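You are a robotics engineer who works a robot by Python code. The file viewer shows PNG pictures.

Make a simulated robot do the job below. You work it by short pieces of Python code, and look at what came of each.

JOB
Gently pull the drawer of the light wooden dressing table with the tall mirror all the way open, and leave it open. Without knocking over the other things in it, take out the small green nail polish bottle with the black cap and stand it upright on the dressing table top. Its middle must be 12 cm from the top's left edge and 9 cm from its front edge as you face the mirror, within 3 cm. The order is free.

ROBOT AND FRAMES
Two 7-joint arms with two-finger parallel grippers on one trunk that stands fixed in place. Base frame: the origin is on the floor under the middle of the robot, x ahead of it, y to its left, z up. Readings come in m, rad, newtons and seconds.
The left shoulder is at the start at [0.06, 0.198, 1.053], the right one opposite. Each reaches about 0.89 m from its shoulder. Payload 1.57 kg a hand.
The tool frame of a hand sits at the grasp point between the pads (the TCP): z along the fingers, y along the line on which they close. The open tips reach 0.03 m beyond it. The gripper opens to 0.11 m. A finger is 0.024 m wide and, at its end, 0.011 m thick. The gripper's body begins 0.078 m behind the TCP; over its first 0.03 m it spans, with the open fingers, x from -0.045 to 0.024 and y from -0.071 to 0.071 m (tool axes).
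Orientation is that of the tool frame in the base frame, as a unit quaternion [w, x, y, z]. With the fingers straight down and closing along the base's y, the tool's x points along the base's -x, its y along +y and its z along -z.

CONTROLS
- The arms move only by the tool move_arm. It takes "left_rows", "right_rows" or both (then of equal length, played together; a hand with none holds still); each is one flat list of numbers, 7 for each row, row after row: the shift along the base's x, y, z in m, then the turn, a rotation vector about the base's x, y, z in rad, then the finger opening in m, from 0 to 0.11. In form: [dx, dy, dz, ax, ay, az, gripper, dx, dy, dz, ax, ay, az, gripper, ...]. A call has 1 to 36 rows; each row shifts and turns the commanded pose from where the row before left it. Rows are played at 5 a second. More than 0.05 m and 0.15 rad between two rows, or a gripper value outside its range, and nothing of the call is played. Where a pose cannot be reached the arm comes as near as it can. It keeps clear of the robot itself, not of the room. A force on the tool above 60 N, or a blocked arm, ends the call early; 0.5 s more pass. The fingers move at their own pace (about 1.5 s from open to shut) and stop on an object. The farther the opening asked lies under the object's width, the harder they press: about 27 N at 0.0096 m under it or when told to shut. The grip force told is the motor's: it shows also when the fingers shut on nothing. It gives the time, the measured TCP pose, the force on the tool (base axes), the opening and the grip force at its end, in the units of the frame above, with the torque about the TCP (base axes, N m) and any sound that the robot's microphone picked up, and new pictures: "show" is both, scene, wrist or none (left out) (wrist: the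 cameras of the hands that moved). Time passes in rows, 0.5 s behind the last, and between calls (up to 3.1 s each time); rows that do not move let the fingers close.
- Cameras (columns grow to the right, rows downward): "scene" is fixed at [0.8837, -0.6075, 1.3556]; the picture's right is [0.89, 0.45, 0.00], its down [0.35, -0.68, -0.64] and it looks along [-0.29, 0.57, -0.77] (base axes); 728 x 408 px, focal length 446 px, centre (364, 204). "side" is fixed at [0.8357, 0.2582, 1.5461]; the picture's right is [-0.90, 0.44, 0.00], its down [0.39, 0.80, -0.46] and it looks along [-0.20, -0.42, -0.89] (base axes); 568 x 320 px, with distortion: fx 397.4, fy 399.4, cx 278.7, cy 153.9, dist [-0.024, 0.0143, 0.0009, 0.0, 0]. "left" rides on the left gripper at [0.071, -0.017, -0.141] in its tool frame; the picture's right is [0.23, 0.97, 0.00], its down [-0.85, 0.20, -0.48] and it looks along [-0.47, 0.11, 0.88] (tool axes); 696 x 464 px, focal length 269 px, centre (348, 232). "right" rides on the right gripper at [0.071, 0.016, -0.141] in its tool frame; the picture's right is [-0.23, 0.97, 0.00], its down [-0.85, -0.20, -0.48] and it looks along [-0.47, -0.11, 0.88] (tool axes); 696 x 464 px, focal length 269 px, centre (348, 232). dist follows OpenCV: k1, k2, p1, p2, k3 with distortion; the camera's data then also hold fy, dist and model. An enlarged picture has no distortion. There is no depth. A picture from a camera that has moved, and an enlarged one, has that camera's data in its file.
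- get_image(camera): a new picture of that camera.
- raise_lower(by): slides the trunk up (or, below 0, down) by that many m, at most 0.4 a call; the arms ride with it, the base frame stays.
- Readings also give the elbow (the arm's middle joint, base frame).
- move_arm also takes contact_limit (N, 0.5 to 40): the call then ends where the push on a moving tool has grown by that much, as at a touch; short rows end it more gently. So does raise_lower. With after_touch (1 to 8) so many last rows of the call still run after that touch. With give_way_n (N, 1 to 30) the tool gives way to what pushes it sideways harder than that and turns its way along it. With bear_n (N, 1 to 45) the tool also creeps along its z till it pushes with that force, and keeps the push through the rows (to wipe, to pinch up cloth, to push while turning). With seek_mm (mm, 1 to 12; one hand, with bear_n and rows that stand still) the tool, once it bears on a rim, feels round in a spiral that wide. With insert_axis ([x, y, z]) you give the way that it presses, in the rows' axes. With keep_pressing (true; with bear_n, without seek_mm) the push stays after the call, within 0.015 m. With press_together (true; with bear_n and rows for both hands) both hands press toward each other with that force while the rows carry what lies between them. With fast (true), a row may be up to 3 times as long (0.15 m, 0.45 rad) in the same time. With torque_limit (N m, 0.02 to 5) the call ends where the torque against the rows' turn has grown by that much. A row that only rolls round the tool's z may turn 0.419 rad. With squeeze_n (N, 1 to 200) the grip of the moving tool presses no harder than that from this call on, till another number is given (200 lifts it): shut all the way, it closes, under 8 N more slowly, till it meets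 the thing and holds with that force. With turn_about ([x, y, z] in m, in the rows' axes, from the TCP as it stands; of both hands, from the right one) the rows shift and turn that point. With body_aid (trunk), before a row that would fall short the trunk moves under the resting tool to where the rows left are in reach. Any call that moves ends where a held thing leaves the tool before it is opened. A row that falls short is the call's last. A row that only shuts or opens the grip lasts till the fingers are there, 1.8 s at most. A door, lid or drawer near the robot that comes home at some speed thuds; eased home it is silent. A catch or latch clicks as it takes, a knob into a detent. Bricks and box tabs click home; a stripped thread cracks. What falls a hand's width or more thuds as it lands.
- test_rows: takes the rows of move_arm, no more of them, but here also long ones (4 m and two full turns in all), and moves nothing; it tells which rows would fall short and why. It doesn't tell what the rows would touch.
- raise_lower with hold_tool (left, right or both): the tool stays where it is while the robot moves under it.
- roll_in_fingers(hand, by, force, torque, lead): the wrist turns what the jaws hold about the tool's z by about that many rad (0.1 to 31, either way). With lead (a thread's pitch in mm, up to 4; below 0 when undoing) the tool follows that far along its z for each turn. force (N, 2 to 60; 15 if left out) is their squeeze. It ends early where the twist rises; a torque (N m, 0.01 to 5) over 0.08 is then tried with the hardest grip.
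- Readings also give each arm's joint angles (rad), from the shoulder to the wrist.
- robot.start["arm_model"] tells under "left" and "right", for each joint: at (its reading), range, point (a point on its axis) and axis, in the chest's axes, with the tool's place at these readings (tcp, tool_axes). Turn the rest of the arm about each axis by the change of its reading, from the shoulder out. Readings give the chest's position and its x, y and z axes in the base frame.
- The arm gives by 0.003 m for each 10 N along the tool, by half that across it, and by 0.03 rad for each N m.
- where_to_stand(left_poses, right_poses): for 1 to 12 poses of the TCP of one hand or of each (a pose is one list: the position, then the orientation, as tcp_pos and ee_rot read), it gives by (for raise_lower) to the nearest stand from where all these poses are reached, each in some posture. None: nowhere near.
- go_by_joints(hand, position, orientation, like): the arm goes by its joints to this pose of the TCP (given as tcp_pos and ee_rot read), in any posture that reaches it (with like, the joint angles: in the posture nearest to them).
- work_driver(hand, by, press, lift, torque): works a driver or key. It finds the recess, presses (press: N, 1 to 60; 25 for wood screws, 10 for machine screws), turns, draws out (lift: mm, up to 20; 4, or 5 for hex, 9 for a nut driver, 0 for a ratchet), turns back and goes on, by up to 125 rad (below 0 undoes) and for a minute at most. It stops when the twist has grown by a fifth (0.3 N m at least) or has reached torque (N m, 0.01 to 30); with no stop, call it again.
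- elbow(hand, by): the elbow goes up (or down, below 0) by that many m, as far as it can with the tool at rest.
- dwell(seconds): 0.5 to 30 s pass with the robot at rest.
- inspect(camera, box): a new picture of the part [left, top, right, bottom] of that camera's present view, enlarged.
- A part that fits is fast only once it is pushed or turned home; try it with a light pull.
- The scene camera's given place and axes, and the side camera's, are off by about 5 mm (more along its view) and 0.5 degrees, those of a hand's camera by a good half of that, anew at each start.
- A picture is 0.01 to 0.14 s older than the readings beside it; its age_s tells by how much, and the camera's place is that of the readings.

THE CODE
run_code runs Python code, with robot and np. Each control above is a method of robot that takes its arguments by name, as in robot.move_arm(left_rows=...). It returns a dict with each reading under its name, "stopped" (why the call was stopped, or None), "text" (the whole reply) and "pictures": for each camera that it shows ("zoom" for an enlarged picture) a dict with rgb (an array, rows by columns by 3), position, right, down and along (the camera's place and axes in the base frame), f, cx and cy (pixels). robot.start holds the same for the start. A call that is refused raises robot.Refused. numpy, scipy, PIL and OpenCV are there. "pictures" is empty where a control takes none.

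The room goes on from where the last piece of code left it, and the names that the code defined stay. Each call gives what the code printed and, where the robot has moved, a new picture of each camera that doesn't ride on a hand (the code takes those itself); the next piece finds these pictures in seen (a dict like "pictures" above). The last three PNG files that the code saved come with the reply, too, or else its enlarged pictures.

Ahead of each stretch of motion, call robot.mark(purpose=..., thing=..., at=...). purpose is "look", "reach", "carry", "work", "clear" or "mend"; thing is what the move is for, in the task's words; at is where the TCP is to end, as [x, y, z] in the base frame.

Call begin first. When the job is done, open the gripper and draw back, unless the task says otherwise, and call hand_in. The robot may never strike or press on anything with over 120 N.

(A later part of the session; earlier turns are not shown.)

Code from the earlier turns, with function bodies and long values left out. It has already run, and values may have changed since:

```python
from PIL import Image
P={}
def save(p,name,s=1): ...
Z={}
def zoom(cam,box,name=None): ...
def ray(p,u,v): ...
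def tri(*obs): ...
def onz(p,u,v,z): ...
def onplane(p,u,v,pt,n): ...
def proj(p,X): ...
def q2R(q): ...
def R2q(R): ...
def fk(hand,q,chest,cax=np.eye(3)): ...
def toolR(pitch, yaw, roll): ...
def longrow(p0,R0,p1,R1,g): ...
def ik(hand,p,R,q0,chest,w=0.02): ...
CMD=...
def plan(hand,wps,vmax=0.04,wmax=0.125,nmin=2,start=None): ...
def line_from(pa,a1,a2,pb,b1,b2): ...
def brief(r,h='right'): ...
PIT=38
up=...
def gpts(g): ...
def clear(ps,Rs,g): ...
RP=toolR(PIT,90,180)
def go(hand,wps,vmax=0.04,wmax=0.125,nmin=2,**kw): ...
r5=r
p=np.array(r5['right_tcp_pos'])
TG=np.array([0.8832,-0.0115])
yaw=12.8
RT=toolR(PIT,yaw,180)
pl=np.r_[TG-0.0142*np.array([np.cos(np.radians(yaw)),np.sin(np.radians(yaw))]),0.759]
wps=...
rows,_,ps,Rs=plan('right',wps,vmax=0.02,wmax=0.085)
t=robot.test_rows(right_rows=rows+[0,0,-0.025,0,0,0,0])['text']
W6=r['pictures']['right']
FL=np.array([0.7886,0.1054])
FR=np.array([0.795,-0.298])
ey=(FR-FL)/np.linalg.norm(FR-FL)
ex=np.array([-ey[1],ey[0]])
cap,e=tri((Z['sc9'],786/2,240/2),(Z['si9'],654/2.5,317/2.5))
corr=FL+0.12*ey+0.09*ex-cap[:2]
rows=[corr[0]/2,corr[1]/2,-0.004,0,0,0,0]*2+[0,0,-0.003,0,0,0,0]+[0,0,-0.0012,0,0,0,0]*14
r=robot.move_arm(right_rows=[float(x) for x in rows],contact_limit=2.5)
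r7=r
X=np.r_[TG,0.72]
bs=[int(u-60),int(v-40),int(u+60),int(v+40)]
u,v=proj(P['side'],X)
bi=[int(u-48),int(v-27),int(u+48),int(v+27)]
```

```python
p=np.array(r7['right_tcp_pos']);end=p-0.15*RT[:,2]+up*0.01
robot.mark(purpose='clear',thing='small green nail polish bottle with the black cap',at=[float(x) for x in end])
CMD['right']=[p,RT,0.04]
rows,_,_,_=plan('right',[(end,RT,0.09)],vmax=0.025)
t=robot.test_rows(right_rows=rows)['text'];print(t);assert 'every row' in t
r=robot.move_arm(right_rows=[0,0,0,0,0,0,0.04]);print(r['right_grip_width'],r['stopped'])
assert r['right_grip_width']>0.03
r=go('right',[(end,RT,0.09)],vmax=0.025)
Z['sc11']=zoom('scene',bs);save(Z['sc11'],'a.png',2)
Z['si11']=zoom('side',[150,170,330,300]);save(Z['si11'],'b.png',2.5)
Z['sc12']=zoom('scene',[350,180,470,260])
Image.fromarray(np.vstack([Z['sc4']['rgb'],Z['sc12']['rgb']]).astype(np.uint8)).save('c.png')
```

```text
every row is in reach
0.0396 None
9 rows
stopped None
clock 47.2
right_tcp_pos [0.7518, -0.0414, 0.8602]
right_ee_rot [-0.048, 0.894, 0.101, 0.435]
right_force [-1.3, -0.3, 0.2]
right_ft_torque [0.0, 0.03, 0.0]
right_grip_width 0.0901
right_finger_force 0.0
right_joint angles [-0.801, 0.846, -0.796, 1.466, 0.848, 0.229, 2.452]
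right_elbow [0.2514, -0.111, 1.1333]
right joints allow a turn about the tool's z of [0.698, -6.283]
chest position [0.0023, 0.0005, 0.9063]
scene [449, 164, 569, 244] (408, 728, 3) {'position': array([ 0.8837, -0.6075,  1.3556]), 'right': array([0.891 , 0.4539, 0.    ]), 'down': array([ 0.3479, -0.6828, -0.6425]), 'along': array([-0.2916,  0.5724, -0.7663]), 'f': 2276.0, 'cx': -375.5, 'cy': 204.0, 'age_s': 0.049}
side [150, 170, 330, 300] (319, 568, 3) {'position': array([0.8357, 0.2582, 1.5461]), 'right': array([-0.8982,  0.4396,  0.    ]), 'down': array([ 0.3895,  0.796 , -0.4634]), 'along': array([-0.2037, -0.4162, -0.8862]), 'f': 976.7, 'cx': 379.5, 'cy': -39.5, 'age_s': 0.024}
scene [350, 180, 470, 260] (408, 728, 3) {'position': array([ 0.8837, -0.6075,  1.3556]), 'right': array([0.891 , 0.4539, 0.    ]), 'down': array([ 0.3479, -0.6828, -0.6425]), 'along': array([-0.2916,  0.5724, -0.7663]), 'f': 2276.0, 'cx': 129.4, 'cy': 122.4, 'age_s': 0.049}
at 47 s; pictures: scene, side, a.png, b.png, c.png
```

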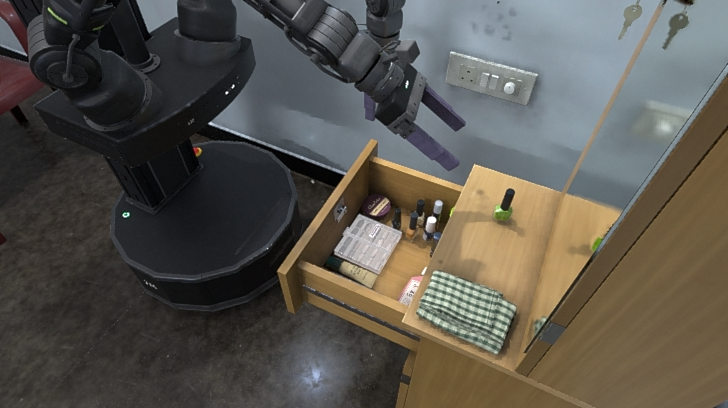

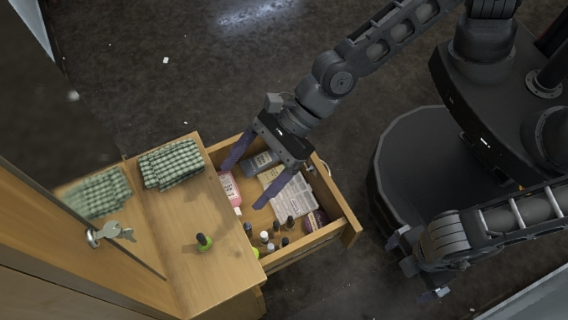

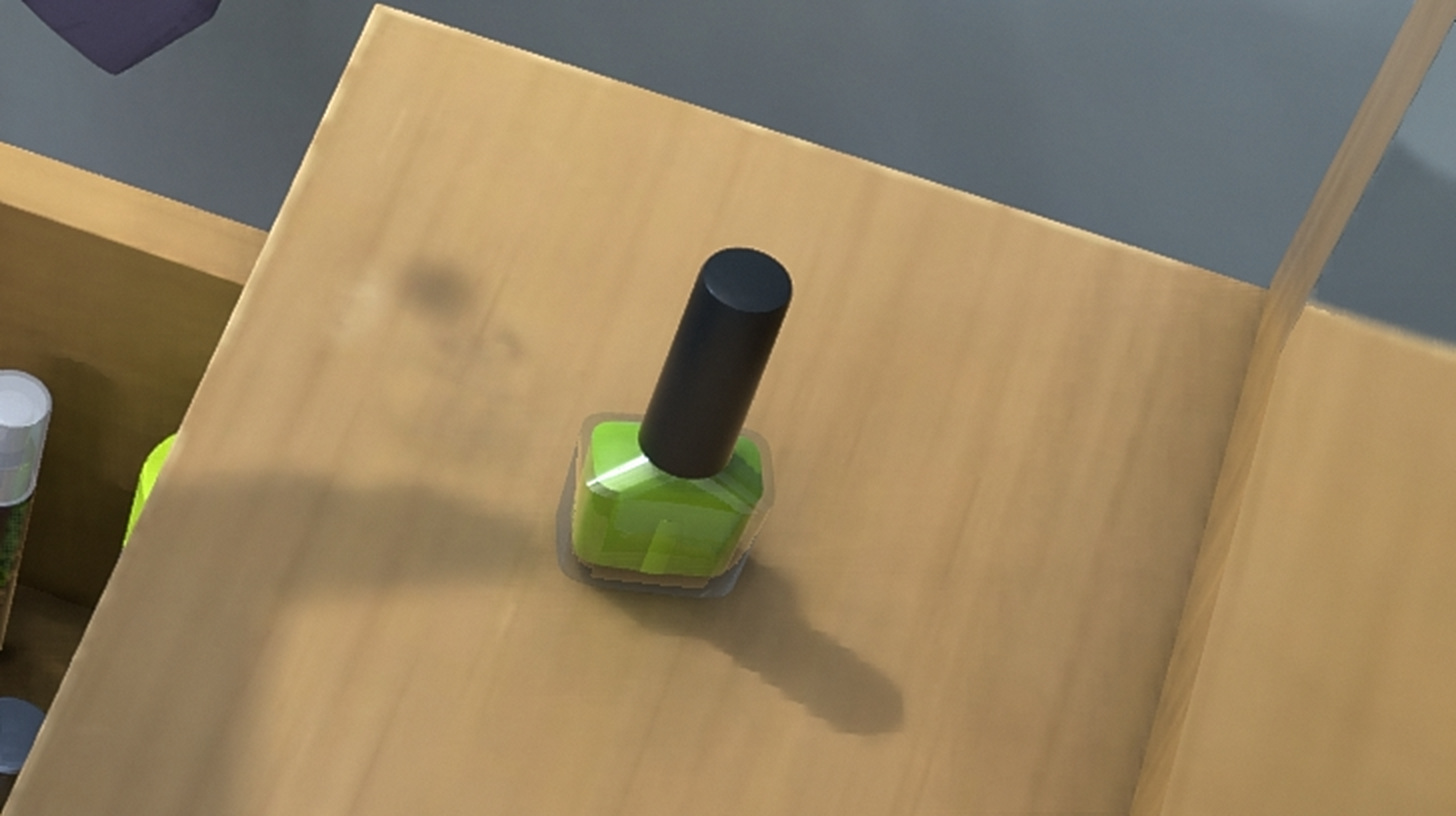

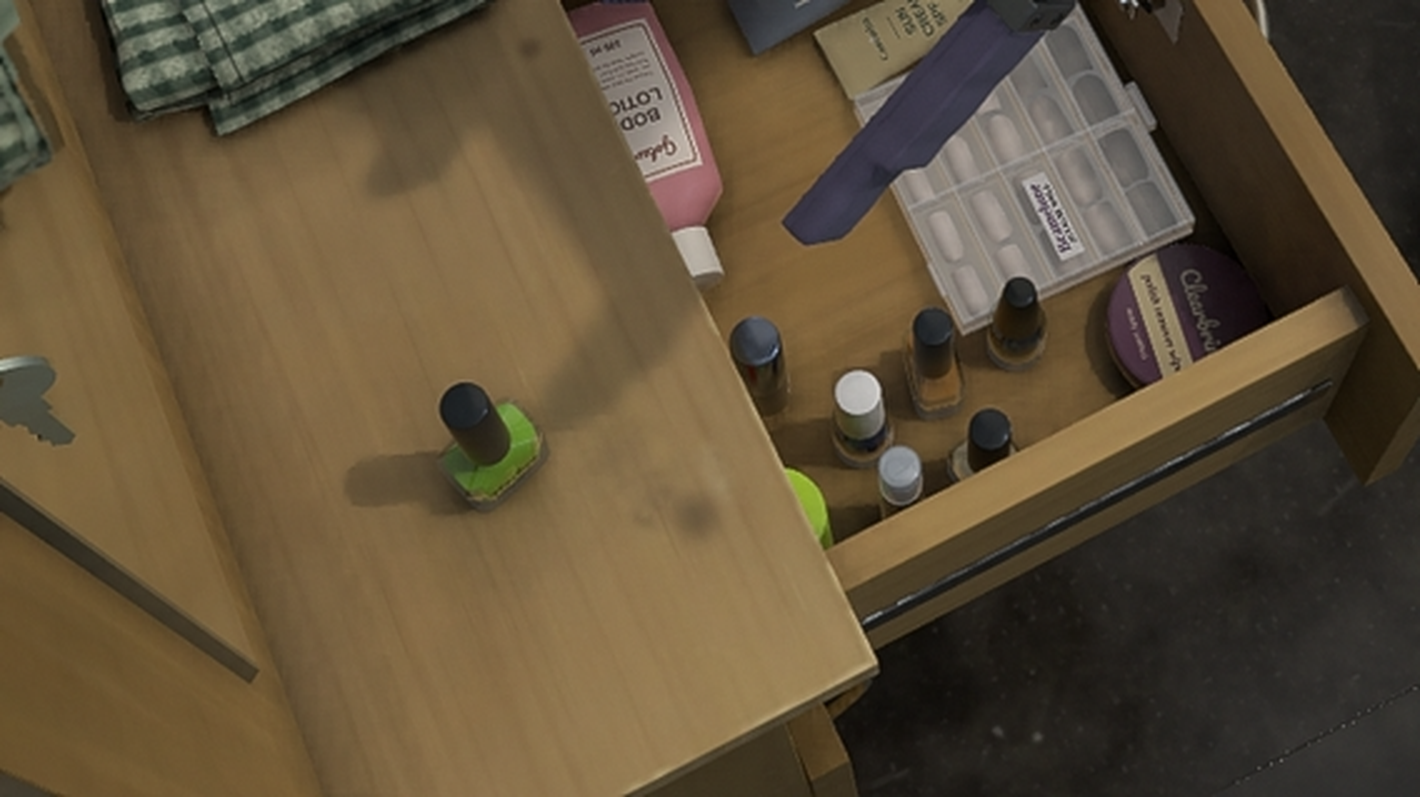

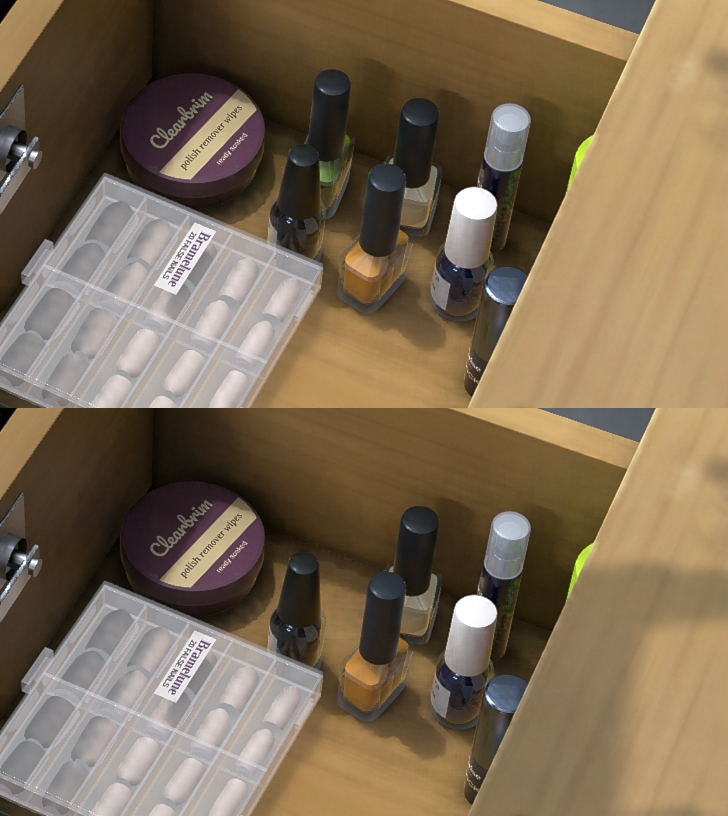

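```python
cap,e=tri((Z['sc11'],746/2,280/2),(Z['si11'],464/2.5,405/2.5))
cor,e2=tri((Z['sc11'],378/2,4/2),(Z['si11'],879/2.5,665/2.5))
print(cap,e,cor,e2,'from left',(cap-cor)[:2]@ey,'from front',(cap-cor)[:2]@ex,'height',cap[2]-cor[2])
```

```text
[ 0.8784 -0.0146  0.7569] [0.0014, 0.0014] [0.7874 0.1065 0.6764] [0.0009, 0.0009] from left 0.1225283089163408 from front 0.08906752221826852 height 0.08050000000000002
at 47 s; pictures: none, as the robot has not moved
```

Request:
hand_in()

```text
Handed in.
```

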